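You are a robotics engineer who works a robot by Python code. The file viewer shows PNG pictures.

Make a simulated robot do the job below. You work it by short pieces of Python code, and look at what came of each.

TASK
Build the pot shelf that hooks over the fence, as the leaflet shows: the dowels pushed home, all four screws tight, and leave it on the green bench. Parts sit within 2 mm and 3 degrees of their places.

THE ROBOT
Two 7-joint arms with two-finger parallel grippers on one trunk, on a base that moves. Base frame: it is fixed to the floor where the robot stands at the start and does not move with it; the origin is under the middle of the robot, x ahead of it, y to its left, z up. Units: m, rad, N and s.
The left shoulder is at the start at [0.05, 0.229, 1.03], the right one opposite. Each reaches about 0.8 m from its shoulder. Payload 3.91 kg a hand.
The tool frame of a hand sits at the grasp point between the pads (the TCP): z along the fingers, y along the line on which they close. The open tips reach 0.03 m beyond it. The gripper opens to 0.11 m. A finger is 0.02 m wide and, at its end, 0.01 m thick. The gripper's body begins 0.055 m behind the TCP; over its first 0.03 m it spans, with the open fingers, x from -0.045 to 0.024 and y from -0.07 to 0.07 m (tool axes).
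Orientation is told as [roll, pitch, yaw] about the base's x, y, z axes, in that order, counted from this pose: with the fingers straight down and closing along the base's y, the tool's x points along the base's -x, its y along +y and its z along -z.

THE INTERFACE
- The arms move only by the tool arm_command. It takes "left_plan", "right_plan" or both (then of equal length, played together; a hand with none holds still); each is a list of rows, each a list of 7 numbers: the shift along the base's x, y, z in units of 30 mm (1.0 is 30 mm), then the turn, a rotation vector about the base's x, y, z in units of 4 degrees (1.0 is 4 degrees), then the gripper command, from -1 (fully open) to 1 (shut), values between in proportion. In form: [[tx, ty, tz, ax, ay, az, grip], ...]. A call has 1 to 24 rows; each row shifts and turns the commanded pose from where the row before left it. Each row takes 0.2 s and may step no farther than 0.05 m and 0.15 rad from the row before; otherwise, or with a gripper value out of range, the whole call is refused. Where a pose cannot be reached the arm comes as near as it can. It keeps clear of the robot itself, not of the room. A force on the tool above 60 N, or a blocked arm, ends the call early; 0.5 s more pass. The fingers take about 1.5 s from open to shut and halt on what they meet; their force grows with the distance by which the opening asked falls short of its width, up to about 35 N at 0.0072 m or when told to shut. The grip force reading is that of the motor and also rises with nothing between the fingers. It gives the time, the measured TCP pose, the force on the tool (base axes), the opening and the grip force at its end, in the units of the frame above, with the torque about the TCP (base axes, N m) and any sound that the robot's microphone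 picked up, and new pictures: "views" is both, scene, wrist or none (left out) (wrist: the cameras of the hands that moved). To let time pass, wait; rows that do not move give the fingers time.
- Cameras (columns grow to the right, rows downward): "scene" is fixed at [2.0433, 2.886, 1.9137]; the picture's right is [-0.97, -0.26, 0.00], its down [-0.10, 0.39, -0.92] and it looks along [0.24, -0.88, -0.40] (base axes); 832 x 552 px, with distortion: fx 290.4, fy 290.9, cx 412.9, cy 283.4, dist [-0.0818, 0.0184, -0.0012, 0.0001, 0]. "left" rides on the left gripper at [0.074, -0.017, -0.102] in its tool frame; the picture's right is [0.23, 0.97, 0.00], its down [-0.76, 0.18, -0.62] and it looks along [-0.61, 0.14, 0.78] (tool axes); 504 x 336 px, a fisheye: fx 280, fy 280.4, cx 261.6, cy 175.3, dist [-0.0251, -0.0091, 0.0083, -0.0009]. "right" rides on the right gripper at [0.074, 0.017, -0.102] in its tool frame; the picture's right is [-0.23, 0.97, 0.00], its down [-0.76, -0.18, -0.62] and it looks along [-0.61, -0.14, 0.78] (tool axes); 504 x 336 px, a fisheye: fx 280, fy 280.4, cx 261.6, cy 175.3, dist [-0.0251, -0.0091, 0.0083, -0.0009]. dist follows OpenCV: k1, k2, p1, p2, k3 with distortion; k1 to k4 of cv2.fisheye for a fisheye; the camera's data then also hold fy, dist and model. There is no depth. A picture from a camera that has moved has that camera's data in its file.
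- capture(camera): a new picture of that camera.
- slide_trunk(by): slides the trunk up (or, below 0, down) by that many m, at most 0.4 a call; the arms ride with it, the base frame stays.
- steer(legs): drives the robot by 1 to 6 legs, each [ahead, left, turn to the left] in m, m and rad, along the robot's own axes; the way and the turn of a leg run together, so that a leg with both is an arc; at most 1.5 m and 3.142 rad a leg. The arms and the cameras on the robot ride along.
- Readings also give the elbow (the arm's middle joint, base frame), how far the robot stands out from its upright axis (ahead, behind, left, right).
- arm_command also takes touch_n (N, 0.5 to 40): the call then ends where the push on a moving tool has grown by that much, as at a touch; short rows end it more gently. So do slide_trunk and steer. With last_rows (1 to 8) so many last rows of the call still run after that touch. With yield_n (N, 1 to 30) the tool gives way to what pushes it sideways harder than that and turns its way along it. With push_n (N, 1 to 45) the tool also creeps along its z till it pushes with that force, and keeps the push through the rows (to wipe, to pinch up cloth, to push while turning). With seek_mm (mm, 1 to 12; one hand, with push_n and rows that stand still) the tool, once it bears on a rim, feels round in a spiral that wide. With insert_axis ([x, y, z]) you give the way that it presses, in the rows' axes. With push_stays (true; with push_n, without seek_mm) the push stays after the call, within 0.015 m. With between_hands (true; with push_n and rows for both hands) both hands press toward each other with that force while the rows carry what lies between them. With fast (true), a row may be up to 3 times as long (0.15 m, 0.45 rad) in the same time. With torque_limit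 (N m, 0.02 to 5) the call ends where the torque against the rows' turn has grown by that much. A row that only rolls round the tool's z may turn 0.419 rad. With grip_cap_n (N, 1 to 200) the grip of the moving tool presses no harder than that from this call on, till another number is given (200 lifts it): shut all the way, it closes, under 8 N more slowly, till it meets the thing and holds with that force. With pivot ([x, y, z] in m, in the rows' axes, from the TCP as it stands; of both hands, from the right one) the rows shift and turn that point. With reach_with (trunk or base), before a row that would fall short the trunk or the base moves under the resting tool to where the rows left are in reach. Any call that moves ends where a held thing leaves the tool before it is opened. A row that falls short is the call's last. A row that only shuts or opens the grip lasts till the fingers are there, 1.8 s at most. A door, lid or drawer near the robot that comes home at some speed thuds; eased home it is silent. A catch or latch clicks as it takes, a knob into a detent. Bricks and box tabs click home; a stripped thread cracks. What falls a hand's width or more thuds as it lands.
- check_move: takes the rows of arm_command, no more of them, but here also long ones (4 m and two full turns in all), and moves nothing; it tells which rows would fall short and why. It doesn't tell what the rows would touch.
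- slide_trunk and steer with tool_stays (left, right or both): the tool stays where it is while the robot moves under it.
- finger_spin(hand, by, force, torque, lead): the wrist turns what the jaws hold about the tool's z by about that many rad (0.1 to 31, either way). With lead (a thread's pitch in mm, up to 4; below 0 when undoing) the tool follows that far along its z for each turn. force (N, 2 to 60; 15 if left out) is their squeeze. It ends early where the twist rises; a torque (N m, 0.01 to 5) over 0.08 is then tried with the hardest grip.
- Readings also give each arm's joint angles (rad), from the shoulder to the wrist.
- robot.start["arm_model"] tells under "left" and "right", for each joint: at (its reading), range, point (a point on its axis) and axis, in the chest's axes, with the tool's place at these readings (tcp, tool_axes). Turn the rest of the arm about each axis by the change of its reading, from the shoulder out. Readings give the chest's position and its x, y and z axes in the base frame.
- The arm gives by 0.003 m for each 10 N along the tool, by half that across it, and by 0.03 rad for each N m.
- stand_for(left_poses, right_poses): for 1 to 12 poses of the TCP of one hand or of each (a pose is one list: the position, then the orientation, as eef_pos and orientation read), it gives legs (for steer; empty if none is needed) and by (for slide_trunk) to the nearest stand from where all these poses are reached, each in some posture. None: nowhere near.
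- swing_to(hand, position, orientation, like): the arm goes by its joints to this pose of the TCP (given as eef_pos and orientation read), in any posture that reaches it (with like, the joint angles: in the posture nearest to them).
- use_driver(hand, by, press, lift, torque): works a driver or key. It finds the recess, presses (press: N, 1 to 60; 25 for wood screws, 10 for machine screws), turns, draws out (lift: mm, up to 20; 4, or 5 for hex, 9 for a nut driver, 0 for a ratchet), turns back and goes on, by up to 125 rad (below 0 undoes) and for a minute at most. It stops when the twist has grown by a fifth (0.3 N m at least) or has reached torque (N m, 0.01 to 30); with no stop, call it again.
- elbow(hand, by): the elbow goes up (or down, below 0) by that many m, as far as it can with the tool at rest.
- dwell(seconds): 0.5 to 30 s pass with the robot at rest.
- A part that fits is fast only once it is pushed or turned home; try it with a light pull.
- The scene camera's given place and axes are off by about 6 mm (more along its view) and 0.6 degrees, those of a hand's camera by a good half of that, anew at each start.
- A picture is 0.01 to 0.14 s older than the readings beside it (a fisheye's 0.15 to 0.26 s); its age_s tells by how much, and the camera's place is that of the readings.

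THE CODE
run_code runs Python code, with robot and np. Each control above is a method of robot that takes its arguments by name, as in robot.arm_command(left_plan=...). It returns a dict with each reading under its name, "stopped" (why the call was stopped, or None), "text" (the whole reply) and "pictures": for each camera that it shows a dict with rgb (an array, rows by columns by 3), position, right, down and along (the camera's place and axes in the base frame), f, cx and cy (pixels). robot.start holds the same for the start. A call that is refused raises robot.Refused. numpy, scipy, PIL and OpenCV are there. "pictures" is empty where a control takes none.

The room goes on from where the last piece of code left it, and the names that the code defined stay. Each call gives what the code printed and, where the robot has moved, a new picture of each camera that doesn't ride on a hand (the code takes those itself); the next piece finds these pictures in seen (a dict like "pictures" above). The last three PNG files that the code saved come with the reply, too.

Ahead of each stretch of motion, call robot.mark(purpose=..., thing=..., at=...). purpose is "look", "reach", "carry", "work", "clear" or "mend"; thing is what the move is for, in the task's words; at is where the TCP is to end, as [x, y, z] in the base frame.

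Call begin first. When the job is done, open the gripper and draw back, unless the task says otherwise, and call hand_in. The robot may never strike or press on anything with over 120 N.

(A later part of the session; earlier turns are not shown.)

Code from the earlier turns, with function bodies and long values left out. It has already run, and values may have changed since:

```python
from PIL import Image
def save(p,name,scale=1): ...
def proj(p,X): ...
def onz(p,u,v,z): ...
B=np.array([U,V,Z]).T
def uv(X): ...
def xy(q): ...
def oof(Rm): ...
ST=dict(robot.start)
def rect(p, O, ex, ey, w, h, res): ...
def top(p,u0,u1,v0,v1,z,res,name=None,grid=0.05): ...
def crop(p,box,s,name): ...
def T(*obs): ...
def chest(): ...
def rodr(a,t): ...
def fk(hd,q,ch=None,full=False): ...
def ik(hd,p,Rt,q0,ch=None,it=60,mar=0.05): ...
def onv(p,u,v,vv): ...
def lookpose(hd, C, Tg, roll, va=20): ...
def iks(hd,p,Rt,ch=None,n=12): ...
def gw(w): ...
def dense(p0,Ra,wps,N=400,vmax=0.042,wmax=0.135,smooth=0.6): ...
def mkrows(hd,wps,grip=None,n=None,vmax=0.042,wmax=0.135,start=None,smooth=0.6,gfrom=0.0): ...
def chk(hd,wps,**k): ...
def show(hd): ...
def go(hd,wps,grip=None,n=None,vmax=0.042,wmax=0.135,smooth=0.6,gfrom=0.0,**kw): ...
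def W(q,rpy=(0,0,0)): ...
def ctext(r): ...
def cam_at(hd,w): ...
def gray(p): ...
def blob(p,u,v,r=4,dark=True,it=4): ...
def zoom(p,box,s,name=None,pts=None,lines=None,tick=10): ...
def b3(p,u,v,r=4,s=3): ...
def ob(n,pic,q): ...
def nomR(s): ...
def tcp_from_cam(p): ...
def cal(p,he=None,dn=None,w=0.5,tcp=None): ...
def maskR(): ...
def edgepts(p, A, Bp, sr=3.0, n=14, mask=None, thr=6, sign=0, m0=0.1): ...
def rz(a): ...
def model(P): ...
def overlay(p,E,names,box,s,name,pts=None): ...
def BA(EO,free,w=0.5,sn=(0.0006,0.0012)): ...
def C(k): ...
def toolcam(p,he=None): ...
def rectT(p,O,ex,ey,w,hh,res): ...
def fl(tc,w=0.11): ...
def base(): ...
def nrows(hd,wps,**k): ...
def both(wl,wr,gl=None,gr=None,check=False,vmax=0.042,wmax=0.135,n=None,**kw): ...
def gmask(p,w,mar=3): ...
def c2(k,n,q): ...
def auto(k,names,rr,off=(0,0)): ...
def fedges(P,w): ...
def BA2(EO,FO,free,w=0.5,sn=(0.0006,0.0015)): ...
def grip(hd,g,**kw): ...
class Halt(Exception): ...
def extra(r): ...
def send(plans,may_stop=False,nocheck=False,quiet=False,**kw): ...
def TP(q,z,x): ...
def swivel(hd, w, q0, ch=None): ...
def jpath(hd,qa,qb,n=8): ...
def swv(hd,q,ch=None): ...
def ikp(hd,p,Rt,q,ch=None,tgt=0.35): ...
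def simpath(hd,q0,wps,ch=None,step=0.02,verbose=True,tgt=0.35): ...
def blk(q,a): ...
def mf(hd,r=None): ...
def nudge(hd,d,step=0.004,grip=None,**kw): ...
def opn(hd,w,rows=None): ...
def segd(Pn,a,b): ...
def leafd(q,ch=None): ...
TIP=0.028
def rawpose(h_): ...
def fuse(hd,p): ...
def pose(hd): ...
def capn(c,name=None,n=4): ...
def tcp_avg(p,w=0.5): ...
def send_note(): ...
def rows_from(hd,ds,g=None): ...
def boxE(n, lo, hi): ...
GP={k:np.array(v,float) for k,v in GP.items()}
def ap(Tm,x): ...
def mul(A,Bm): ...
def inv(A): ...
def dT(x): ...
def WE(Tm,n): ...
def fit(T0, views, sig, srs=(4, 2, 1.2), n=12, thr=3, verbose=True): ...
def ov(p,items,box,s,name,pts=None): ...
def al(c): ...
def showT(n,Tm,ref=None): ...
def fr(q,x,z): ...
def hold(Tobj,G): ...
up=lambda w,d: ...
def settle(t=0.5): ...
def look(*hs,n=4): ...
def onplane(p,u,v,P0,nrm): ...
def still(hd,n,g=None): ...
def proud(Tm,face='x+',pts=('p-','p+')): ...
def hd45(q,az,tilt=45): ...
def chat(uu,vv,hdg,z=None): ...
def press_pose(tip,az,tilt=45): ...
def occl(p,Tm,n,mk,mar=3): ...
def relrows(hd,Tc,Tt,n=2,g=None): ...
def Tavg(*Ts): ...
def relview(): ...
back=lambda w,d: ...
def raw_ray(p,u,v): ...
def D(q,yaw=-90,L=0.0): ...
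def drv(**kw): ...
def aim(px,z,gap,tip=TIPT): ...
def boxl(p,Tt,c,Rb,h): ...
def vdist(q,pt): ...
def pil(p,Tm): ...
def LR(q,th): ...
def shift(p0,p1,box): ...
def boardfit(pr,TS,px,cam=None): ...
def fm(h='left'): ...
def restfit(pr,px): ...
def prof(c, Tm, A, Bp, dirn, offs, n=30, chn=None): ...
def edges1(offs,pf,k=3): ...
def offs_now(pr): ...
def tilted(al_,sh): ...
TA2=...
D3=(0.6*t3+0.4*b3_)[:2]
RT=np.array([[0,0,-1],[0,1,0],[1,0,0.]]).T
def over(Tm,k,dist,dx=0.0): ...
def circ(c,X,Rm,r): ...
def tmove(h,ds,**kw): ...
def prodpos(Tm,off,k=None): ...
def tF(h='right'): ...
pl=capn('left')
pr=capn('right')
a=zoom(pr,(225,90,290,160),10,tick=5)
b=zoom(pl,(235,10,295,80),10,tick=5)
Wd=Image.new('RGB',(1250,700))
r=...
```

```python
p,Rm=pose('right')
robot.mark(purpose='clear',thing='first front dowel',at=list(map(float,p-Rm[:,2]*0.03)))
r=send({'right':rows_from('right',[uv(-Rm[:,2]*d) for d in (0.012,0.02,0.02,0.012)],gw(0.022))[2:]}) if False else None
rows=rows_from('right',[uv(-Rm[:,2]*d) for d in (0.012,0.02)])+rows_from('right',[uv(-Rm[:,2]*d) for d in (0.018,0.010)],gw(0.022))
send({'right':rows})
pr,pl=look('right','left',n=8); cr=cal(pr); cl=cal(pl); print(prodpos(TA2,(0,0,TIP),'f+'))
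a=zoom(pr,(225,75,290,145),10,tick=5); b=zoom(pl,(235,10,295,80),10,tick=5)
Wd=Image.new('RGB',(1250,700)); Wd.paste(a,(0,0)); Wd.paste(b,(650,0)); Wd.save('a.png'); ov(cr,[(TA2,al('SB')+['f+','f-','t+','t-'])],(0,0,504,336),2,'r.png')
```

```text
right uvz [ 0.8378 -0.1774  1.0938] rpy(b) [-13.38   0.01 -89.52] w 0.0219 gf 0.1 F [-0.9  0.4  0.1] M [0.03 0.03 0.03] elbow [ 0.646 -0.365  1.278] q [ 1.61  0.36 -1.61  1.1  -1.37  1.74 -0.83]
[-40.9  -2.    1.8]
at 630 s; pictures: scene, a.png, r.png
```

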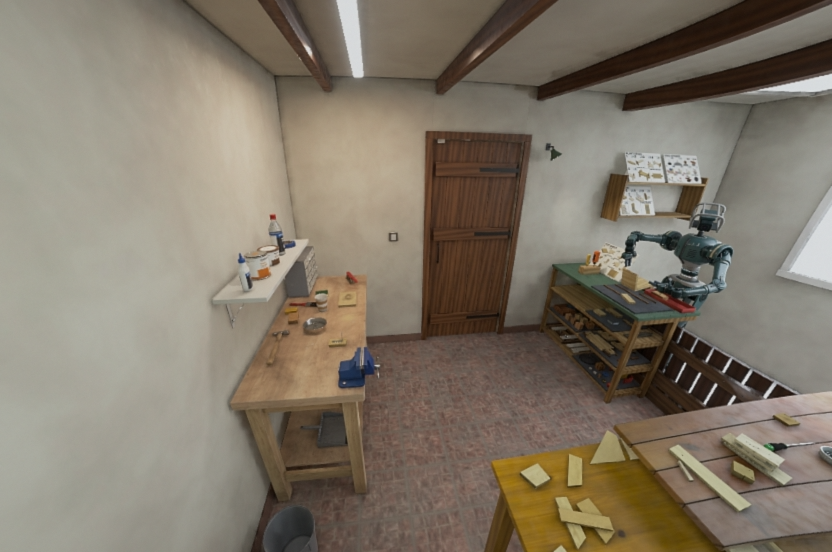

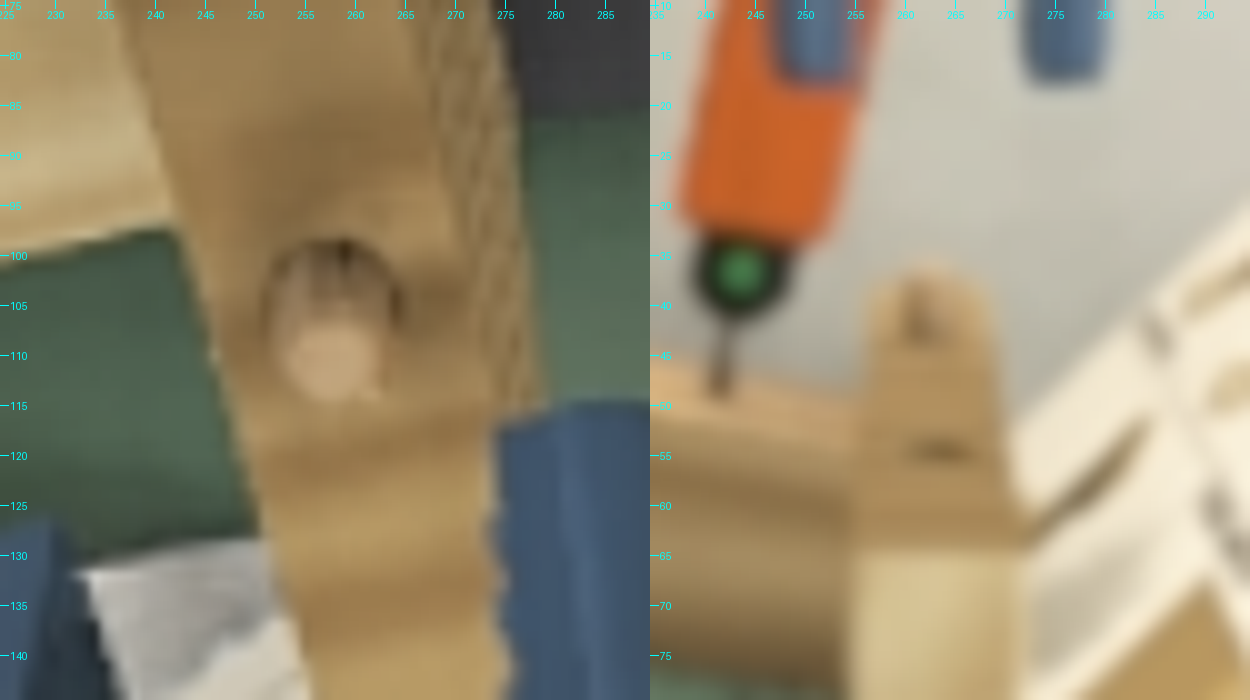

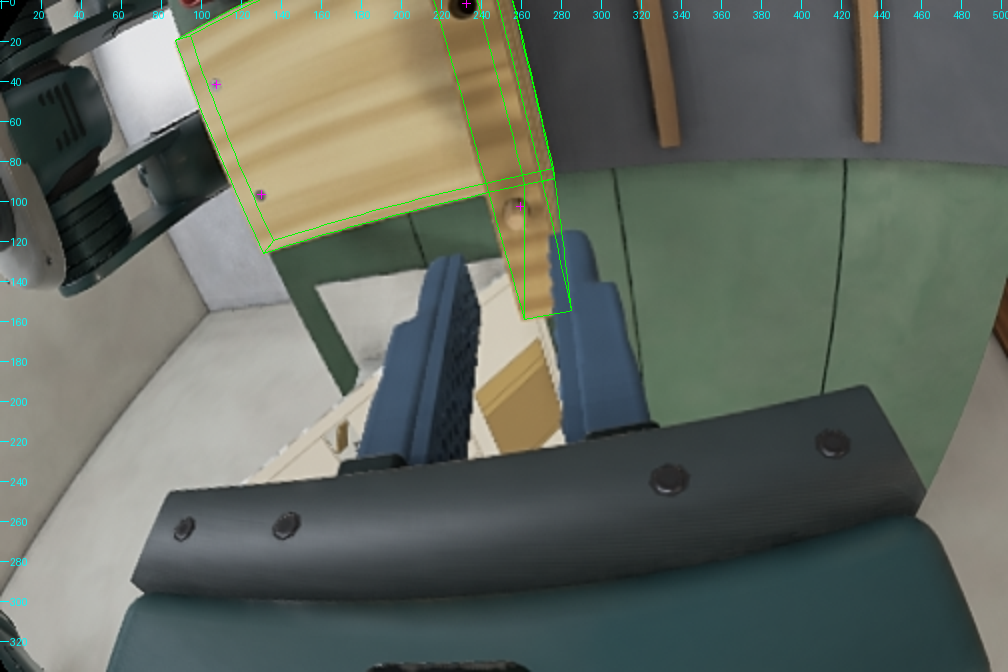

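```python
for hgt in (0,0.010,0.012,0.014): print(hgt,proj(cr,ap(TA2,GP['f+']+[-hgt,0,0])).round(2),proj(cl,ap(TA2,GP['f+']+[-hgt,0,0])).round(2))
wp=[W((0.77,-0.08,1.10),(-7,0,-90)),W((0.685,0.05,1.03),(0,0,-90)),W((D3[0]+0.0005,D3[1],0.955),(0,0,-90))]
robot.mark(purpose='reach',thing='second front dowel',at=list(map(float,xy((D3[0],D3[1],0.9265)))))
go('right',wp,vmax=0.036)
pr,=look('right',n=6); cr=cal(pr)
zoom(pr,(215,80,305,180),9,'a.png',pts=[proj(cr,xy((*D3,0.909)))[0]],tick=5)
```

```text
0 [[259.78 102.97]] [[262.5   43.73]]
0.01 [[259.64 109.14]] [[262.5   36.97]]
0.012 [[259.62 110.46]] [[262.5   35.61]]
0.014 [[259.59 111.79]] [[262.5   34.25]]
right uvz [0.6718 0.071  0.9548] rpy(b) [ -0.05   0.12 -89.94] w 0.0219 gf 0.1 F [0. 0. 0.] M [-0.03  0.02 -0.03] elbow [ 0.656 -0.221  1.212] q [ 1.41 -0.1  -1.79  1.42 -1.7   1.35 -0.  ]
  err mm [ 0.7  0.8 -0.2] deg [0.12 0.05 0.06]
at 634 s; pictures: scene, a.png
```

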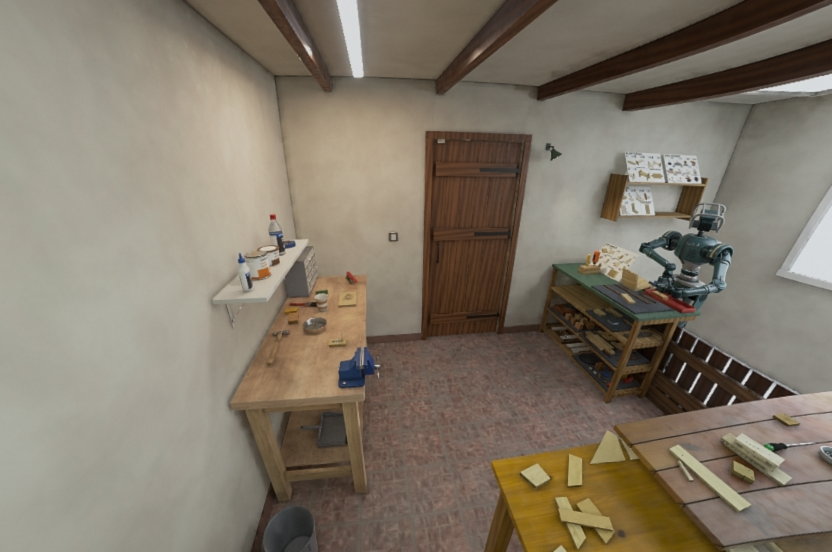

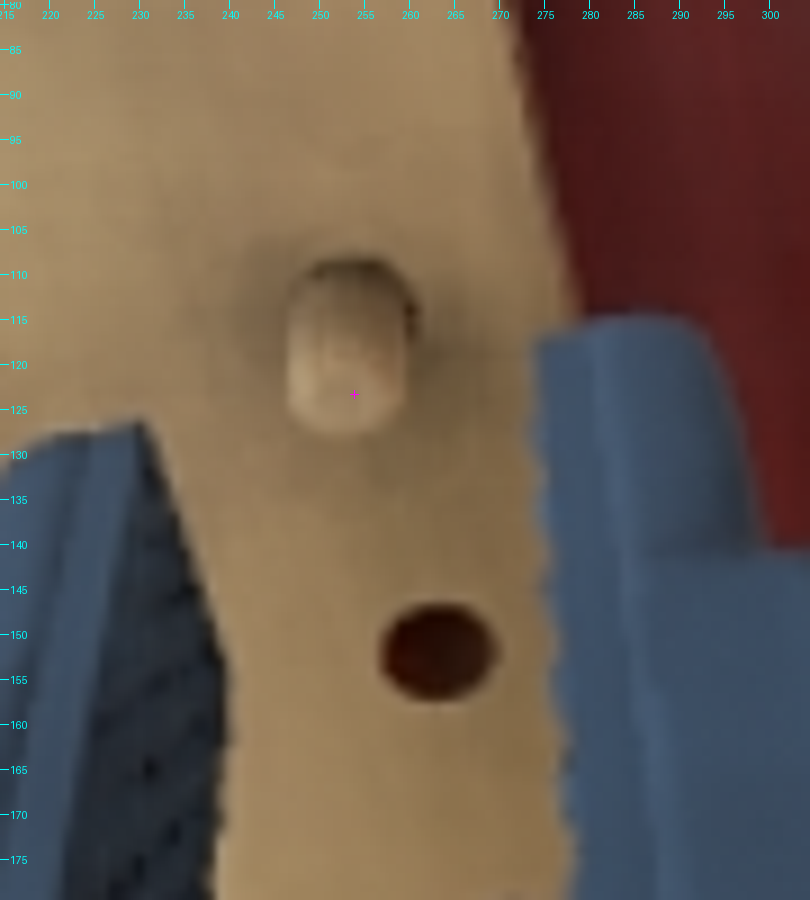

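```python
t3=uv(onz(cr,252.7,123.5,0.909)); b3_=uv(onz(cr,253.6,114.3,0.8948)); print(t3.round(4),b3_.round(4))
D3=(0.6*t3+0.4*b3_)[:2]
go('right',[W((D3[0]+0.0006,D3[1],0.9265),(0,0,-90))],vmax=0.015)
grip('right',1.0)
p,Rm=pose('right'); print('dowel in tool',(Rm.T@(xy((*D3,0.879))-p)).round(4))
DT=float((Rm.T@(xy((*D3,0.879))-p))[2]); dx=float((Rm.T@(xy((*D3,0.879))-p))[0])
h=over(TA2,'f-',DT+0.009,dx)
wp=[W((0.69,0.05,1.03),(-2,0,-90)),W((0.77,-0.04,1.11),(-8,0,-90)),back(h,0.02),h]
robot.mark(purpose='carry',thing='second front dowel',at=list(map(float,h[0])))
send({'right':rows_from('right',[(0,0,0.008),(0,0,0.016)])+mkrows('right',wp,vmax=0.035,start=(p+np.array([0,0,0.024]),Rm))})
pr,pl=look('right','left',n=8); cr=cal(pr); cl=cal(pl); p,Rm=pose('right')
tip=p+Rm@np.array([dx,0,DT])
zoom(pr,(225,80,290,150),12,'a.png',tick=5,pts=[proj(cr,tip+Rm[:,2]*0.009)[0],proj(cr,tip)[0]]); print(prodpos(TA2,(dx,0,DT),'f-'))
```

```text
[0.6699 0.0703 0.909 ] [0.6699 0.0696 0.8948]
right uvz [0.669  0.0713 0.9278] rpy(b) [ -0.03   0.16 -89.95] w 0.0219 gf 0.1 F [ 0.2  0.7 -0.1] M [-0.02  0.03  0.  ] elbow [ 0.648 -0.218  1.198] q [ 1.36 -0.12 -1.83  1.39 -1.74  1.31 -0.01]
  err mm [-1.5  1.3  1.3] deg [0.16 0.03 0.05]
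right uvz [0.6691 0.0712 0.928 ] rpy(b) [ -0.04   0.16 -89.96] w 0.0064 gf 34.5 F [0.2 0.3 1.3] M [ 0.02  0.05 -0.01] elbow [ 0.648 -0.218  1.198] q [ 1.36 -0.12 -1.83  1.39 -1.74  1.31 -0.01]
dowel in tool [-0.0013  0.0009  0.049 ]
right uvz [ 0.8363 -0.106   1.0818] rpy(b) [-12.97  -0.37 -89.43] w 0.0064 gf 34.9 F [ 1.3  0.7 -0.4] M [-0.06  0.01 -0.02] elbow [ 0.662 -0.307  1.271] q [ 1.58  0.18 -1.59  0.99 -1.39  1.72 -0.75]
[-8.5 -0.3  1.6]
at 640 s; pictures: scene, a.png
```

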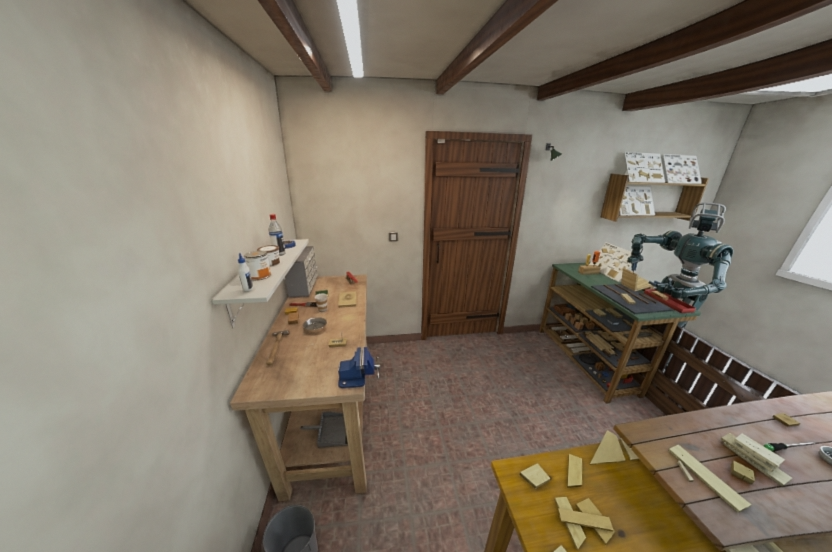

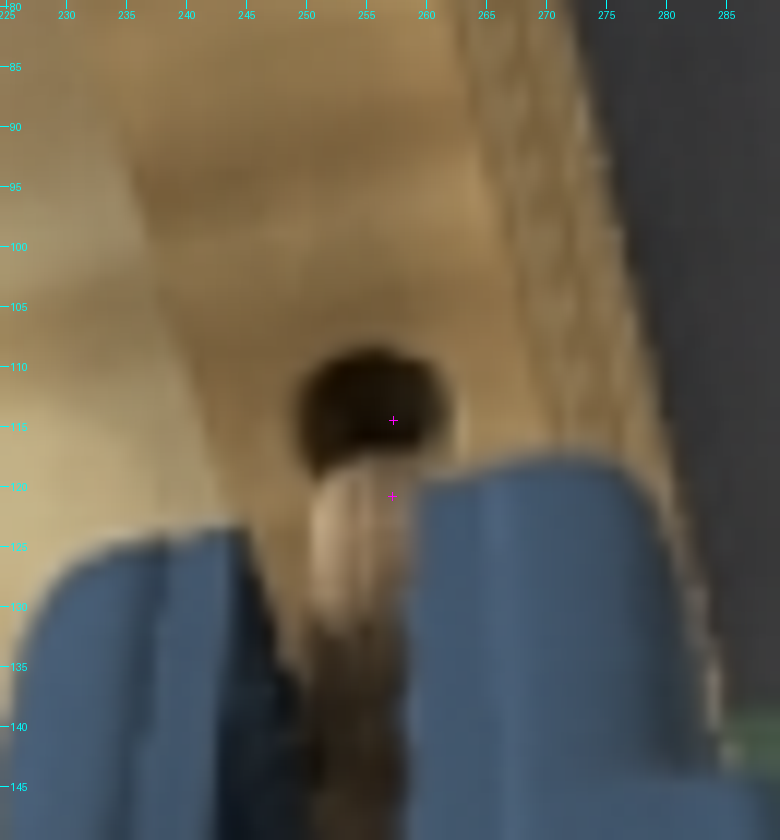

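```python
robot.mark(purpose='work',thing='second front dowel',at=list(map(float,over(TA2,'f-',TIP+0.012)[0])))
tmove('right',[(0.001,-0.0004,0.003),(0,0,0.003)],quiet=True)
r=tmove('right',[(0,0,0.0015)]*14,touch_n=16,may_stop=True)
e=prodpos(TA2,(dx,0,DT),'f-'); print('tip in hole mm',e,'F tool',tF())
pr=capn('right'); zoom(pr,(225,90,290,160),10,'a.png',tick=5)
assert e[0]>3.5
opn('right',0.016)
tmove('right',[(0,0,-0.007),(0,0,-0.0075)],quiet=True)
grip('right',1.0)
e=prodpos(TA2,(0,0,TIP),'f-'); print('finger tips over mouth',e,'F tool',tF())
pl=capn('left'); zoom(pl,(235,10,295,80),10,'b.png',tick=5)
```

```text
NOTE: stopped in row 13 (right hand): the force on the tool changed by as much as was asked; the commanded pose now lies on the row's line, as far along as the tool got ["stopped in row 13 (right hand): the force on the tool changed by as much as was asked; the commanded pose now lies on the row's line, as far along as the tool got"]
right uvz [ 0.8334 -0.1038  1.0667] rpy(b) [-13.07  -0.3  -89.5 ] w 0.0064 gf 35.2 F [-1.9 -0.4  1.7] M [-0.    0.08 -0.03] elbow [ 0.657 -0.31   1.258] q [ 1.56  0.18 -1.6   1.   -1.4   1.7  -0.74]
tip in hole mm [ 7.   0.3 -0.4] F tool [-0.4 -2.2 -1.2]
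right uvz [ 0.837  -0.1041  1.0806] rpy(b) [-13.12  -0.32 -89.46] w 0.0001 gf 25.1 F [-0.5 -0.5  0. ] M [-0.02  0.01 -0.04] elbow [ 0.66  -0.306  1.27 ] q [ 1.58  0.17 -1.59  0.97 -1.4   1.72 -0.76]
finger tips over mouth [-28.4   0.6  -1.4] F tool [-0.5 -0.5  0.1]
at 645 s; pictures: scene, a.png, b.png
```

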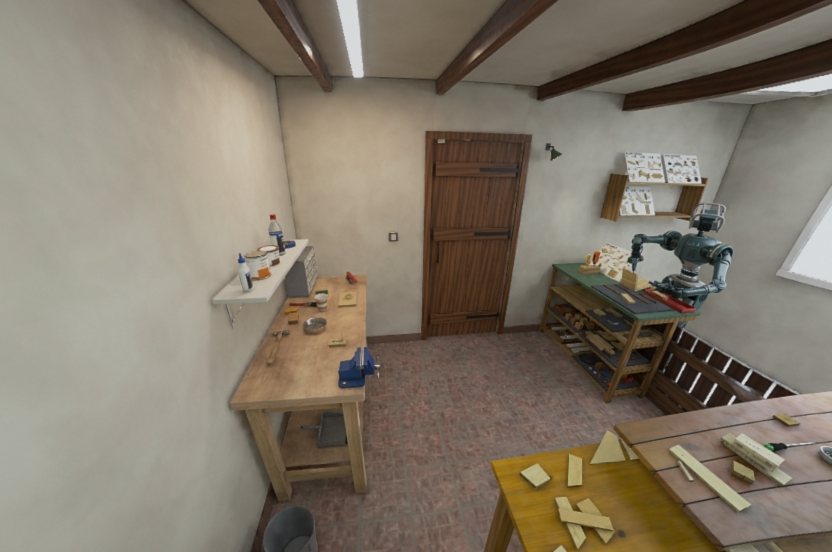

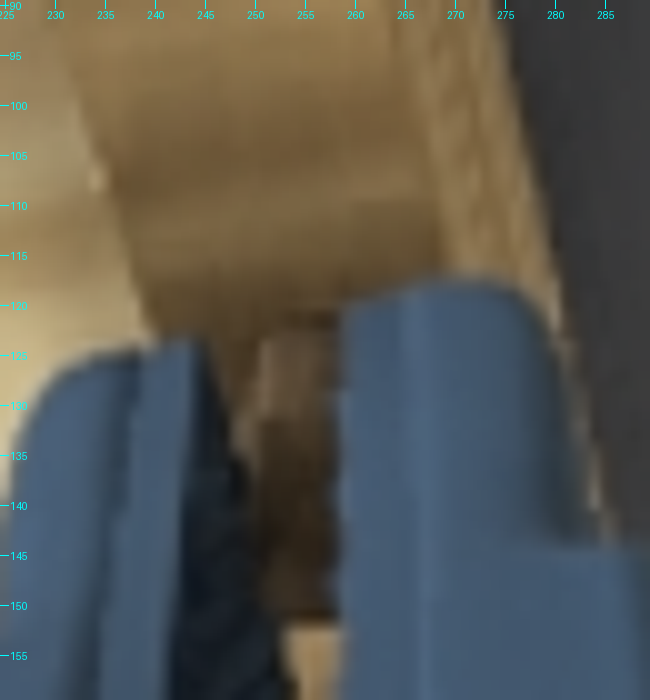

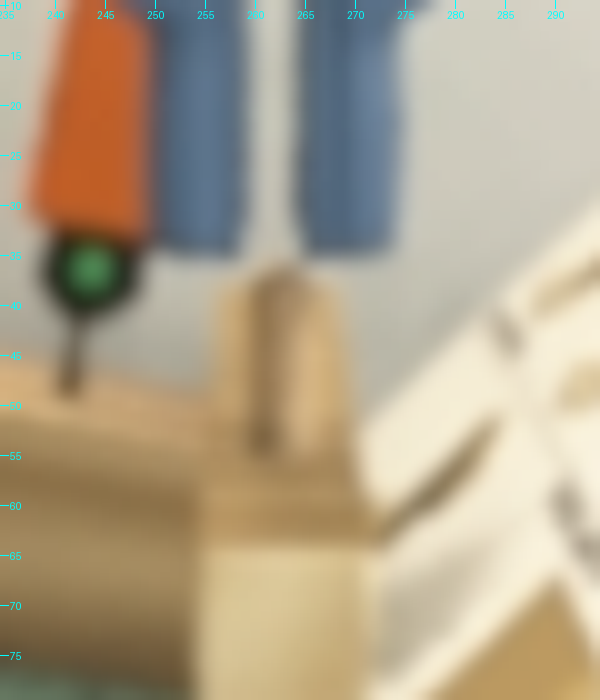

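```python
tmove('right',[(-0.001,-0.0007,0.0035)],quiet=True)
r=send({'right':still('right',18)},push_n=45,may_stop=True)
print('finger tips over mouth',prodpos(TA2,(0,0,TIP),'f-'),'F tool',tF(),r['time_s'])
r=tmove('right',[(0,0,0.002),(0,0,0.002),(0,0,0),(0,0,0)],may_stop=True,quiet=True)
print('finger tips over mouth',prodpos(TA2,(0,0,TIP),'f-'),'F tool',tF(),r['time_s'])
```

```text
right uvz [ 0.8326 -0.1061  1.0656] rpy(b) [-11.71   0.06 -89.66] w 0.0001 gf 25.3 F [11.4 -3.4 43.5] M [0.01 0.02 0.11] elbow [ 0.659 -0.317  1.261] q [ 1.55  0.2  -1.59  1.03 -1.42  1.68 -0.74]
finger tips over mouth [-12.8   0.5   0.3] F tool [ -3.4   2.3 -44.9] 649.7
finger tips over mouth [-13.    0.5   0.1] F tool [ -3.2   2.5 -52.2] 650.6
at 651 s; pictures: scene
```

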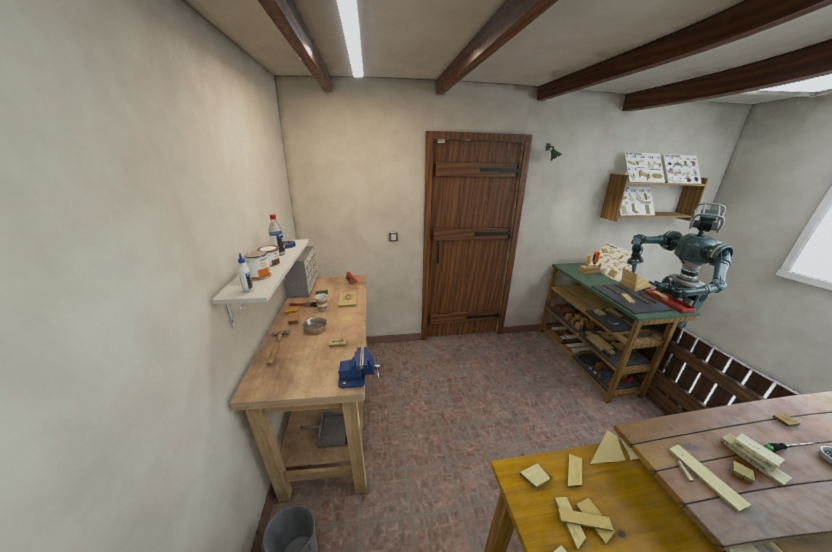

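```python
p,Rm=pose('right')
robot.mark(purpose='clear',thing='second front dowel',at=list(map(float,p-Rm[:,2]*0.05)))
ax=TA2[1][:,0]
rows=rows_from('right',[uv(-ax*d) for d in (0.012,0.02)])+rows_from('right',[uv(-ax*0.022)+np.array([0,-0.012,0]),uv(-ax*0.016)+np.array([0,-0.018,0]),uv(-ax*0.005)+np.array([0,-0.008,0])],gw(0.07))
send({'right':rows})
pr,pl=look('right','left',n=8); cr=cal(pr); cl=cal(pl); PDW=pr
a=ov(cr,[(TA2,['f+','f-'])],(215,15,295,145),8,None,pts=[proj(cr,ap(TA2,GP[k]+[-0.012,0,0]))[0] for k in('f+','f-')]); b=zoom(pr,(215,15,295,145),8,tick=5)
Wd=Image.new('RGB',(1280,1040)); Wd.paste(a,(0,0)); Wd.paste(b,(640,0)); Wd.save('a.png'); save(pl,'l.png',2)
```

```text
right uvz [ 0.843  -0.143   1.1109] rpy(b) [-12.86  -0.21 -89.5 ] w 0.0703 gf 0.0 F [0.4 0.3 0.7] M [0.03 0.01 0.02] elbow [ 0.654 -0.333  1.283] q [ 1.62  0.26 -1.57  1.02 -1.38  1.78 -0.8 ]
at 653 s; pictures: scene, a.png, l.png
```

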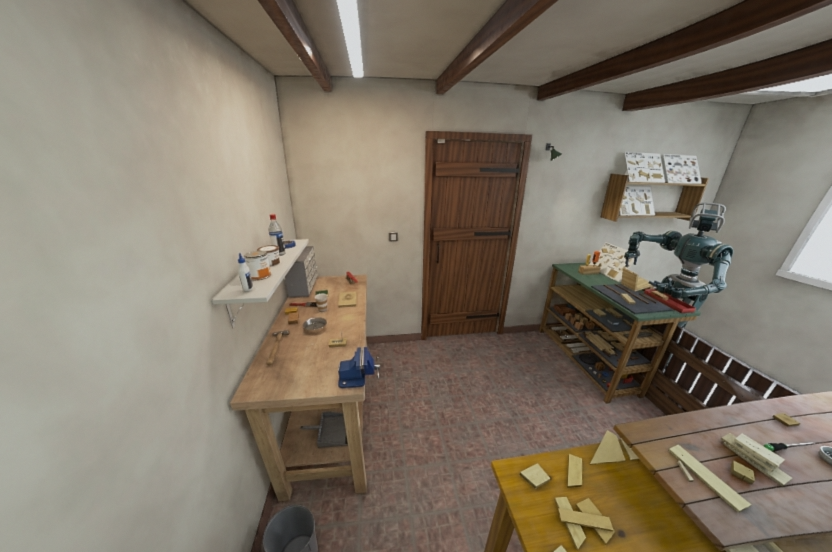

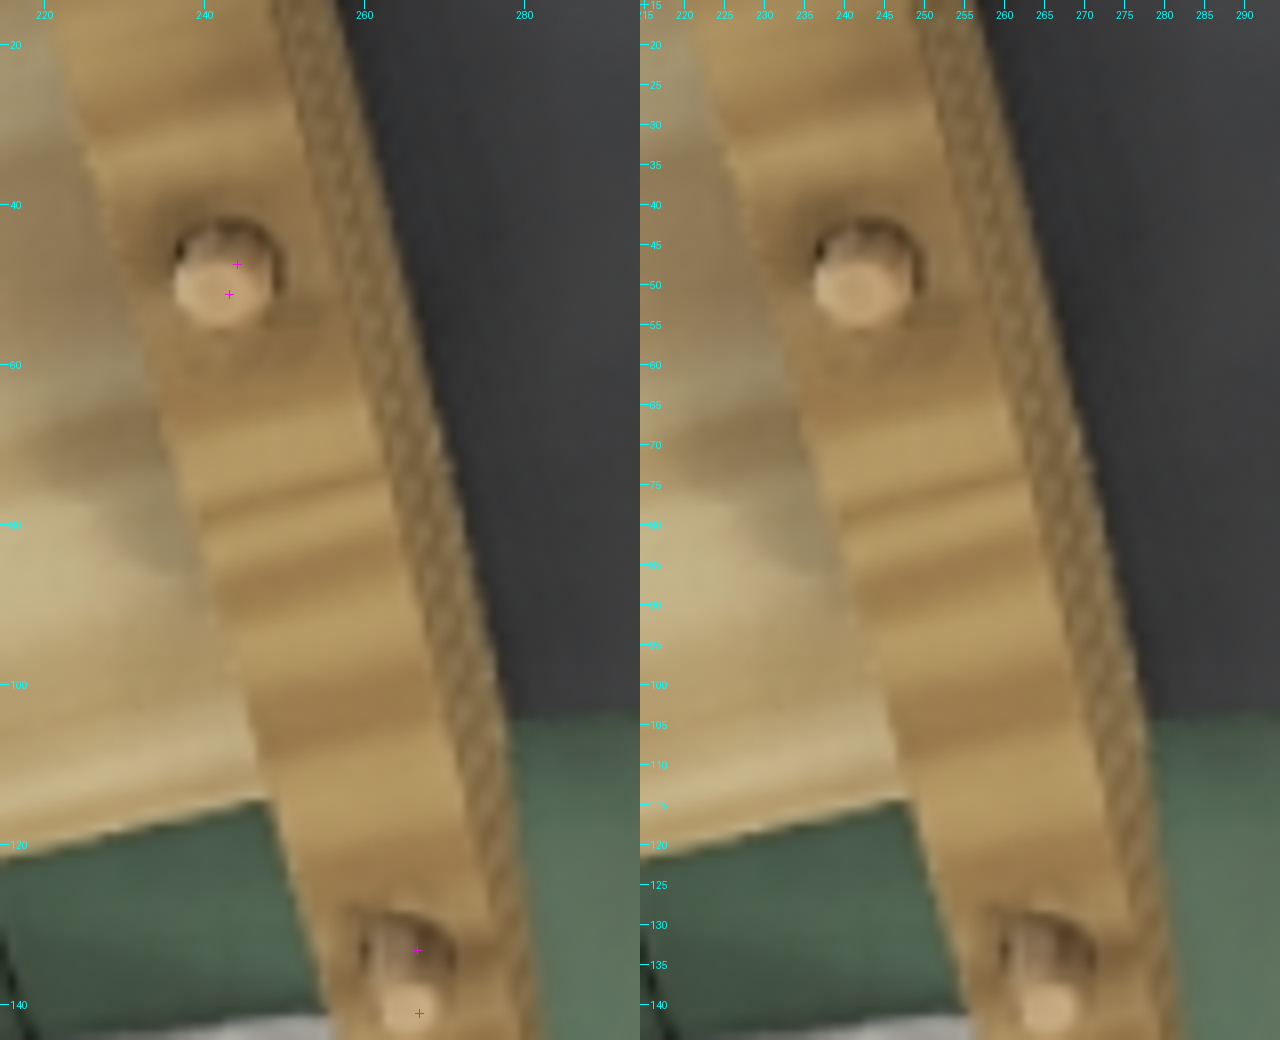

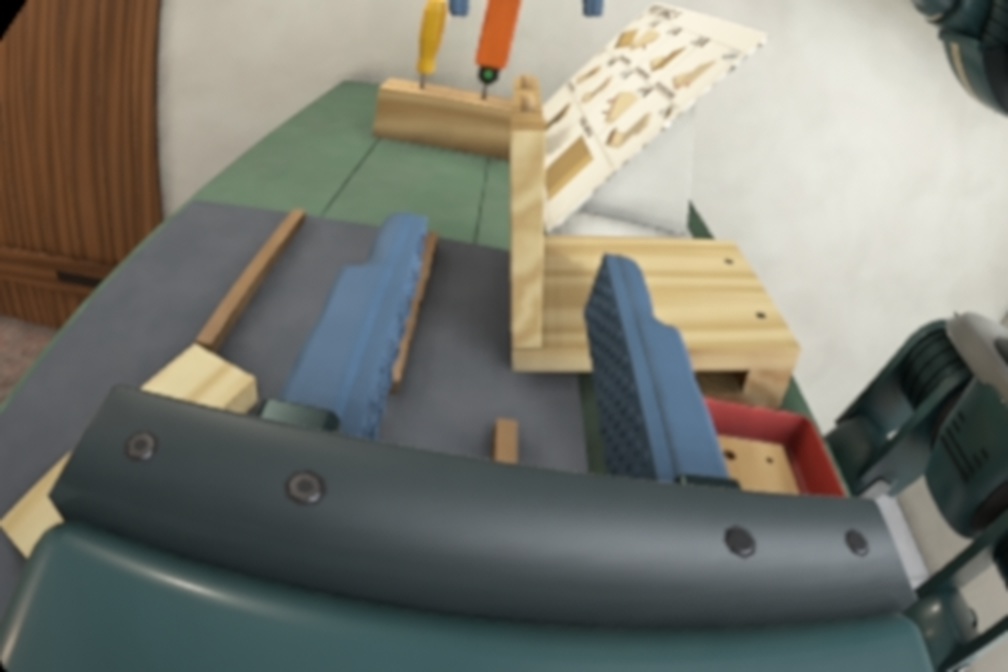

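```python
TA3=fit(TA2,[(cr,['Sx-y-','Sx-z+','Bx-y-','Bx-z+','Bx-z-'],{'f-':(242.9,47.8),'f+':(265.6,133.3)},None)],[.001,.002,.002,.004,.002,.003]); showT('TA3',TA3,TA2)
print(base(), uv(chest()[0]))
qL=np.array(ST['left_joint angles']); qR=np.array(ST['right_joint angles']); sL=swv('left',qL); sR=swv('right',qR); print(sL,sR)
b0=blk((0.655,0.070,0.900),-90); b1=blk((1.018,0.2268,0.9067),0.5)
wl=[blk((0.70,0.13,1.0),-90),back(b0,0.05),b0,up(b0,0.06),blk((0.82,0.17,0.97),-45),up(b1,0.04),b1]
o=simpath('left',qL,wl,tgt=sL)
print(ctext(chk('left',wl,vmax=0.08,wmax=0.3)))
```

```text
fit d mm [-0.53 -0.92 -0.28] deg [ 0.02  0.02 -0.05] sd [0.44 0.25 0.28] [0.11 0.09 0.09] {(0, 'f-'): (0.06, -0.13), (0, 'f+'): (-0.02, 0.23), (0, 'Sx-y-'): (0.04, 0.27, 10), (0, 'Sx-z+'): (-0.11, 0.25, 11), (0, 'Bx-y-'): (-0.04, 0.13, 12), (0, 'Bx-z+'): (-0.03, 0.11, 10), (0, 'Bx-z-'): (0.11, 0.07, 8)}
TA3 mm [-0.53 -0.92 -0.28] deg [ 0.02  0.02 -0.05]
base uv [ 0.2981 -0.0452] hd 0.38 chest z 1.266 t 652.6
None [ 0.2977 -0.0473  1.266 ]
-0.41698830950211285 0.010592871579797655
   [0.7  0.13 1.  ] q [ 0.61  0.94 -0.73  1.95 -1.6   1.32 -0.86] err 0.0002 elbow [0.47 0.43 1.12]
   [0.66 0.1  0.94] q [ 0.43  0.91 -0.78  2.04 -1.78  1.19 -0.81] err 0.0 elbow [0.44 0.42 1.09]
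   [0.66 0.07 0.9 ] q [ 0.47  0.84 -0.94  1.96 -1.86  1.09 -0.79] err 0.0002 elbow [0.45 0.4  1.08]
   [0.66 0.07 0.96] q [ 0.56  0.88 -0.9   2.08 -1.8   1.19 -0.68] err 0.0 elbow [0.47 0.41 1.09]
   [0.82 0.17 0.97] q [ 0.69  0.86 -0.82  1.73 -1.99  1.05 -0.18] err 0.0001 elbow [0.49 0.41 1.11]
   [1.02 0.23 0.95] q [ 1.14  0.37 -1.1   0.69 -2.24  0.85  0.33] err 0.0002 elbow [0.62 0.28 1.15]
   [1.02 0.23 0.91] q [ 1.11  0.29 -1.11  0.51 -2.2   0.74  0.25] err 0.0001 elbow [0.62 0.26 1.14]
every row is in reach
at 653 s; pictures: scene
```

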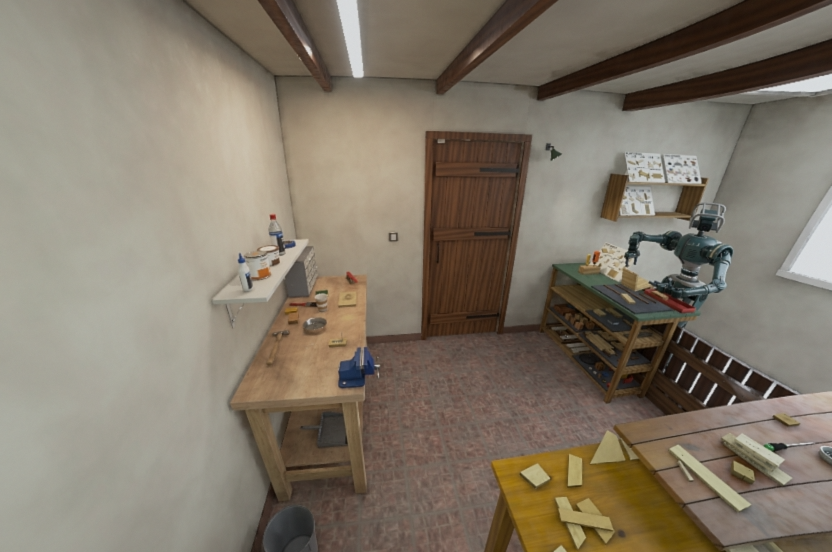

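```python
qb=o[-1][0]
az=np.radians(70.7); zl=-np.array([np.cos(az),np.sin(az),0]); xl=np.array([0,0,1.]); yl=np.cross(zl,xl)
Rl=B@np.array([xl,yl,zl]).T; cl_=xy((0.9956,0.0749,0.8893))
TLIP=(cl_-Rl@np.array([-0.14,-0.016,0.]),Rl); print([uv(ap(TLIP,GP[k])).round(4) for k in('f+','f-')])
def GLf(sg,zoff):   # left tool pose in the lip's (product) frame
    x=np.array([0,0,sg*1.]); z=np.array([-1.,0,0]); return (np.array([-0.14+0.013,-0.016,zoff]),np.array([x,np.cross(z,x),z]).T)
GRf=(np.array([-0.158-0.014,-0.016,0.0]),RT)
c0=np.array([0.2981,-0.0452,0])
def rotb(w,deg):
    Rr=rz(np.radians(deg)); c=xy(c0); return (c+Rr@(w[0]-c),Rr@w[1])
for th in (-20,-25):
  for sg in (1,-1):
    g=mul(TLIP,GLf(sg,0.034)); print(th,sg,uv(g[0]).round(3))
    oo=simpath('left',qb,[back(b1,0.06),rotb(up(g,0.08),-th),rotb(g,-th)],tgt=sL)
```

```text
[array([0.9689, 0.0472, 0.8893]), array([0.9921, 0.1132, 0.8893])]
-20 1 [0.984 0.043 0.902]
   [0.98 0.23 0.96] q [ 1.05  0.52 -1.06  1.01 -2.34  0.96  0.49] err 0.0001 elbow [0.59 0.32 1.14]
   [0.91 0.27 0.98] q [ 1.23  0.48 -1.08  0.76 -2.02  1.57 -1.37] err 0.0 elbow [0.61 0.31 1.18]
   [0.91 0.27 0.9 ] q [ 1.15  0.37 -1.08  0.52 -2.04  1.39 -1.47] err 0.0001 elbow [0.62 0.28 1.15]
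-20 -1 [0.984 0.043 0.902]
   [0.98 0.23 0.96] q [ 1.05  0.52 -1.06  1.01 -2.34  0.96  0.49] err 0.0001 elbow [0.59 0.32 1.14]
   [0.91 0.27 0.98] q [ 1.23  0.48 -1.08  0.76 -2.02  1.57  1.78] err 0.0 elbow [0.61 0.31 1.18]
   [0.91 0.27 0.9 ] q [ 1.15  0.37 -1.08  0.52 -2.04  1.39  1.67] err 0.0001 elbow [0.62 0.28 1.15]
-25 1 [0.984 0.043 0.902]
   [0.98 0.23 0.96] q [ 1.05  0.52 -1.06  1.01 -2.34  0.96  0.49] err 0.0001 elbow [0.59 0.32 1.14]
   [0.88 0.32 0.98] q [ 1.15  0.65 -1.    0.93 -2.02  1.6  -1.3 ] err 0.0001 elbow [0.58 0.36 1.17]
   [0.88 0.32 0.9 ] q [ 1.06  0.56 -1.    0.75 -2.06  1.44 -1.38] err 0.0 elbow [0.59 0.33 1.14]
-25 -1 [0.984 0.043 0.902]
   [0.98 0.23 0.96] q [ 1.05  0.52 -1.06  1.01 -2.34  0.96  0.49] err 0.0001 elbow [0.59 0.32 1.14]
   [0.88 0.32 0.98] q [ 1.15  0.65 -1.    0.93 -2.02  1.6   1.84] err 0.0 elbow [0.58 0.36 1.17]
   [0.88 0.32 0.9 ] q [ 1.06  0.56 -1.    0.75 -2.06  1.44  1.76] err 0.0 elbow [0.59 0.33 1.14]
at 653 s; pictures: none, as the robot has not moved
```

```python
def lipat(c,phi,el=0):
    e=np.radians(el); x=np.array([0,np.cos(e),-np.sin(e)]); up_=np.array([0,np.sin(e),np.cos(e)])
    y=np.cos(np.radians(phi))*np.array([1.,0,0])+np.sin(np.radians(phi))*up_; Rl=B@np.array([x,y,np.cross(x,y)]).T
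    return (xy(c)-Rl@np.array([-0.149,-0.016,0]),Rl)
fin=back(mul(TA3,GRf),0.03)
res=[]
for sg in (1,-1):
    g=rotb(up(mul(TLIP,GLf(sg,0.034)),0.08),22); ql=simpath('left',qb,[back(b1,0.06),g],tgt=sL,verbose=False)[-1][0]
    for el in (0,25):
      for phi in (0,45,90,135,180,225,270,315):
        Th=lipat((0.72,-0.03,1.2),phi,el); hl=mul(Th,GLf(sg,0.034)); hr=mul(Th,GRf)
        a=simpath('left',ql,[hl],tgt=sL,verbose=False,step=0.04)[-1]; b=simpath('right',qR,[back(hr,0.05),hr,fin],tgt=sR,verbose=False,step=0.04)
        tl=np.abs(a[0]-ql).sum(); tr=np.abs(b[1][0]-qR).sum()
        print(sg,el,phi,'L',a[0].round(1),round(a[1],3),round(tl,1),'R',b[1][0].round(1),round(max(x[1] for x in b),3),round(tr,1),round(leafd(b[0][0])[1],2),'sum',round(tl+2*tr,1))
```

```text
1 0 0 L [ 1.1  0.9 -1.3  1.9 -0.3  0.6  1.5] 0.034 7.4 R [ 1.4  0.9 -1.6  1.9  0.1  0.5 -1.8] 0.0 5.5 0.09 sum 18.4
1 0 45 L [ 0.9  0.8 -1.   1.8 -0.6  0.8  1.1] 0.0 6.2 R [ 1.4  0.9 -1.6  1.9  0.1  0.5 -2.6] 0.0 6.3 0.09 sum 18.8
1 0 90 L [ 1.   0.8 -1.   1.8 -0.6  0.8  0.3] 0.0 5.4 R [ 1.1  0.8 -1.2  1.9 -0.4  0.5 -3. ] 0.0 6.7 0.06 sum 18.7
1 0 135 L [ 1.   0.8 -1.   1.8 -0.6  0.7 -0.4] 0.0 4.7 R [ 0.4 -0.  -0.1  2.  -1.7  1.5 -3. ] 0.044 6.7 0.03 sum 18.2
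1 0 180 L [ 1.   0.8 -0.9  1.9 -0.7  0.7 -1.1] 0.0 4.2 R [ 1.4  0.9 -1.6  1.9  0.1  0.5  1.3] 0.004 6.6 0.09 sum 17.5
1 0 225 L [ 0.9  0.9 -0.9  2.  -0.7  0.7 -1.9] 0.0 4.7 R [ 1.4  0.9 -1.6  1.9  0.1  0.5  0.6] 0.0 5.9 0.09 sum 16.5
1 0 270 L [ 0.8  0.9 -0.9  2.1 -0.7  0.7 -2.7] 0.0 5.7 R [ 1.4  0.9 -1.6  1.9  0.1  0.5 -0.2] 0.0 5.1 0.09 sum 15.8
1 0 315 L [ 0.3  0.  -0.   2.1 -1.6  1.6 -3. ] 0.045 5.8 R [ 1.4  0.9 -1.6  1.9  0.1  0.5 -1. ] 0.0 4.7 0.09 sum 15.2
1 25 0 L [ 0.7  0.7 -1.1  1.8  0.   0.8  1.1] 0.156 6.8 R [ 1.6  0.8 -1.6  2.  -0.8  0.6 -0.8] 0.0 3.3 0.17 sum 13.4
1 25 45 L [ 0.8  0.7 -1.1  1.7  0.   0.8  0.4] 0.013 5.9 R [ 1.6  0.8 -1.6  2.  -0.8  0.6 -1.6] 0.0 4.0 0.17 sum 14.0
1 25 90 L [ 0.8  0.7 -1.   1.7  0.   0.8 -0.4] 0.0 5.1 R [ 1.6  0.8 -1.6  2.  -0.8  0.6 -2.4] 0.0 4.8 0.17 sum 14.8
1 25 135 L [ 0.8  0.7 -1.   1.8 -0.   0.8 -1.1] 0.0 4.6 R [ 1.3  0.8 -1.1  2.  -1.1  0.8 -2.9] 0.0 5.5 0.1 sum 15.7
1 25 180 L [ 0.7  0.8 -0.9  1.9 -0.1  0.7 -1.8] 0.0 5.2 R [ 1.6  0.8 -1.6  2.  -0.8  0.6  2.3] 0.0 6.4 0.17 sum 17.9
1 25 225 L [ 0.6  0.8 -0.8  2.  -0.1  0.7 -2.6] 0.0 6.1 R [ 1.6  0.8 -1.6  2.  -0.8  0.6  1.6] 0.0 5.6 0.17 sum 17.3
1 25 270 L [ 0.3  0.5 -0.5  2.  -0.7  0.8 -3. ] 0.0 6.3 R [ 1.6  0.8 -1.6  2.  -0.8  0.6  0.8] 0.0 4.8 0.17 sum 16.0
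1 25 315 L [ 0.3 -0.4  0.2  2.1 -1.6  1.7 -3. ] 0.085 6.6 R [ 1.6  0.8 -1.6  2.  -0.8  0.6 -0. ] 0.0 4.0 0.17 sum 14.7
-1 0 0 L [ 2.   0.6 -2.5  2.2  1.5  0.8  3. ] 0.14 9.2 R [ 1.4  0.9 -1.6  1.9  0.1  0.5 -1.8] 0.0 5.5 0.09 sum 20.2
-1 0 45 L [ 2.   0.6 -2.5  1.8  1.   0.9  3. ] 0.009 8.2 R [ 1.4  0.9 -1.6  1.9  0.1  0.5 -2.6] 0.0 6.3 0.09 sum 20.7
-1 0 90 L [ 1.4  0.9 -1.6  1.8  0.   0.7  3. ] 0.0 6.1 R [ 1.1  0.8 -1.2  1.9 -0.4  0.5 -3. ] 0.0 6.7 0.06 sum 19.5
-1 0 135 L [ 1.   0.8 -1.   1.8 -0.6  0.7  2.8] 0.0 4.7 R [ 0.4 -0.  -0.1  2.  -1.7  1.5 -3. ] 0.044 6.7 0.03 sum 18.2
-1 0 180 L [ 1.   0.8 -0.9  1.9 -0.7  0.7  2. ] 0.0 4.2 R [ 1.4  0.9 -1.6  1.9  0.1  0.5  1.3] 0.004 6.6 0.09 sum 17.5
-1 0 225 L [ 0.9  0.9 -0.9  2.  -0.7  0.7  1.3] 0.0 4.7 R [ 1.4  0.9 -1.6  1.9  0.1  0.5  0.6] 0.0 5.9 0.09 sum 16.5
-1 0 270 L [ 0.8  0.9 -0.9  2.1 -0.7  0.7  0.4] 0.0 5.7 R [ 1.4  0.9 -1.6  1.9  0.1  0.5 -0.2] 0.0 5.1 0.09 sum 15.8
-1 0 315 L [ 0.8  0.9 -0.9  2.  -0.7  0.7 -0.4] 0.0 6.5 R [ 1.4  0.9 -1.6  1.9  0.1  0.5 -1. ] 0.0 4.7 0.09 sum 15.9
-1 25 0 L [ 1.8  0.5 -2.5  2.   1.4  1.3  3. ] 0.156 8.2 R [ 1.6  0.8 -1.6  2.  -0.8  0.6 -0.8] 0.0 3.3 0.17 sum 14.7
-1 25 45 L [ 1.4  0.7 -1.9  1.7  0.8  1.   2.9] 0.013 6.6 R [ 1.6  0.8 -1.6  2.  -0.8  0.6 -1.6] 0.0 4.0 0.17 sum 14.7
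-1 25 90 L [ 0.8  0.7 -1.   1.7  0.   0.8  2.8] 0.0 5.1 R [ 1.6  0.8 -1.6  2.  -0.8  0.6 -2.4] 0.0 4.8 0.17 sum 14.8
-1 25 135 L [ 0.8  0.7 -1.   1.8 -0.   0.8  2.1] 0.0 4.6 R [ 1.3  0.8 -1.1  2.  -1.1  0.8 -2.9] 0.0 5.5 0.1 sum 15.7
-1 25 180 L [ 0.7  0.8 -0.9  1.9 -0.1  0.7  1.3] 0.0 5.2 R [ 1.6  0.8 -1.6  2.  -0.8  0.6  2.3] 0.0 6.4 0.17 sum 17.9
-1 25 225 L [ 0.6  0.8 -0.8  2.  -0.1  0.7  0.6] 0.0 6.1 R [ 1.6  0.8 -1.6  2.  -0.8  0.6  1.6] 0.0 5.6 0.17 sum 17.3
-1 25 270 L [ 0.5  0.7 -0.8  2.  -0.3  0.7 -0.2] 0.0 6.8 R [ 1.6  0.8 -1.6  2.  -0.8  0.6  0.8] 0.0 4.8 0.17 sum 16.5
-1 25 315 L [ 0.5  0.6 -0.7  1.9 -0.4  0.8 -0.9] 0.0 7.3 R [ 1.6  0.8 -1.6  2.  -0.8  0.6 -0. ] 0.0 4.0 0.17 sum 15.4
at 653 s; pictures: none, as the robot has not moved
```

```python
Th=lipat((0.72,-0.03,1.19),75,35); hl=mul(Th,GLf(1,0.034)); hr=mul(Th,GRf)
g=rotb(up(mul(TLIP,GLf(1,0.034)),0.08),22); ql=simpath('left',qb,[back(b1,0.06),g],tgt=sL,verbose=False)[-1][0]
simpath('left',ql,[back(hl,0.06),hl],tgt=sL); b=simpath('right',qR,[back(hr,0.05),hr,fin],tgt=sR); print([leafd(x[0]) for x in b])
wl=[blk((0.72,0.125,1.01),-90),back(b0,0.06)]; wr=[back(hr,0.05)]
print(both(wl,wr,gw(0.078),gw(0.075),check=True))
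```

```text
[0.75 0.03 1.14] q [ 0.68  0.67 -1.03  1.51  0.13  1.11 -0.27] err 0.0052 elbow [0.51 0.36 1.08]
   [ 0.75 -0.02  1.17] q [ 0.79  0.61 -1.12  1.58  0.22  0.96 -0.34] err 0.0 elbow [0.54 0.35 1.09]
   [ 0.72 -0.09  1.23] q [ 1.77  0.87 -1.56  1.94 -0.86  0.85 -1.99] err 0.0002 elbow [ 0.56 -0.5   1.31]
   [ 0.72 -0.05  1.2 ] q [ 1.68  0.76 -1.55  1.93 -0.99  0.76 -1.89] err 0.0001 elbow [ 0.59 -0.47  1.29]
   [ 0.82 -0.14  1.09] q [ 1.59  0.32 -1.58  1.16 -1.38  1.73 -0.72] err 0.0002 elbow [ 0.65 -0.35  1.27]
[[0.189, 0.188, 0.226], [0.168, 0.168, 0.226], [0.145, 0.15, 0.223]]
every row is in reach
at 653 s; pictures: scene
```

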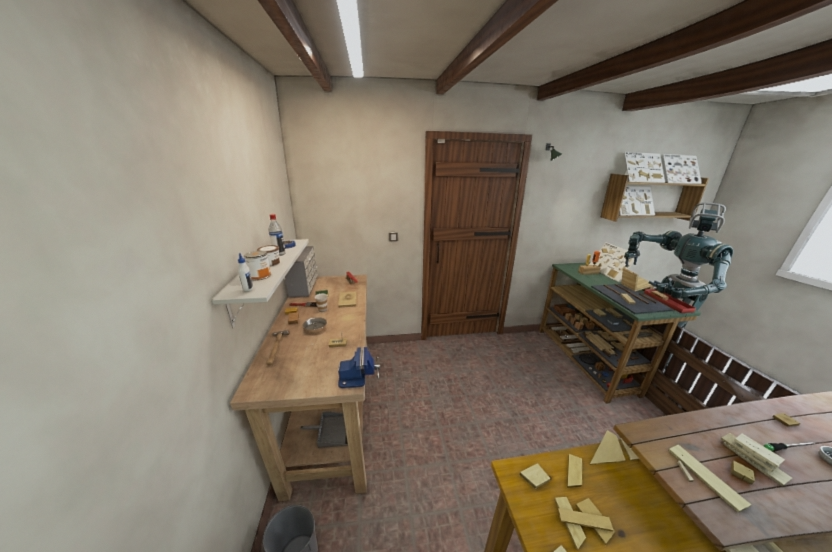

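```python
robot.mark(purpose='reach',thing='empty hardware block',at=list(map(float,b0[0])))
both(wl,wr,gw(0.078),gw(0.075))
pl,=look('left',n=6); cl=cal(pl)
def blkl(c,T_):
    ls=[]
    for z in (0,-0.03):
        cs=[(-.06,-.03),(.06,-.03),(.06,.03),(-.06,.03),(-.06,-.03)]
        for a,b_ in zip(cs[:-1],cs[1:]): ls.append(proj(c,np.array([ap(T_,np.array([a[0]+(b_[0]-a[0])*s,a[1]+(b_[1]-a[1])*s,z])) for s in np.linspace(0,1,10)])))
    return ls
TKc=(xy((0.655,0.0565,0.8948)),B@rz(-np.pi/2))
zoom(cl,(0,0,504,336),2,'l.png',lines=blkl(cl,TKc),tick=20)
```

```text
left uvz [0.6537 0.1043 0.9497] rpy(b) [-0.08 35.12 90.09] w 0.0776 gf 0.1 F [ 0.2  0.2 -0.3] M [ 0.02  0.   -0.02] elbow [0.478 0.448 1.175] q [ 0.96  1.08 -1.41  2.06 -1.59  0.88 -0.77]
right uvz [ 0.7215 -0.0903  1.231 ] rpy(b) [54.2  12.29 -8.8 ] w 0.0753 gf 0.0 F [ 0.6 -0.1 -0.1] M [0.   0.03 0.01] elbow [ 0.576 -0.487  1.227] q [ 1.36  0.8  -1.05  1.93 -1.15  1.09 -1.8 ]
  err left [-1.3 -0.1  0.5] [-0.12 -0.06  0.14]
  err right [ 1.5 -0.6 -0.9] [ 0.14  0.03 -0.1 ]
at 656 s; pictures: scene, l.png
```

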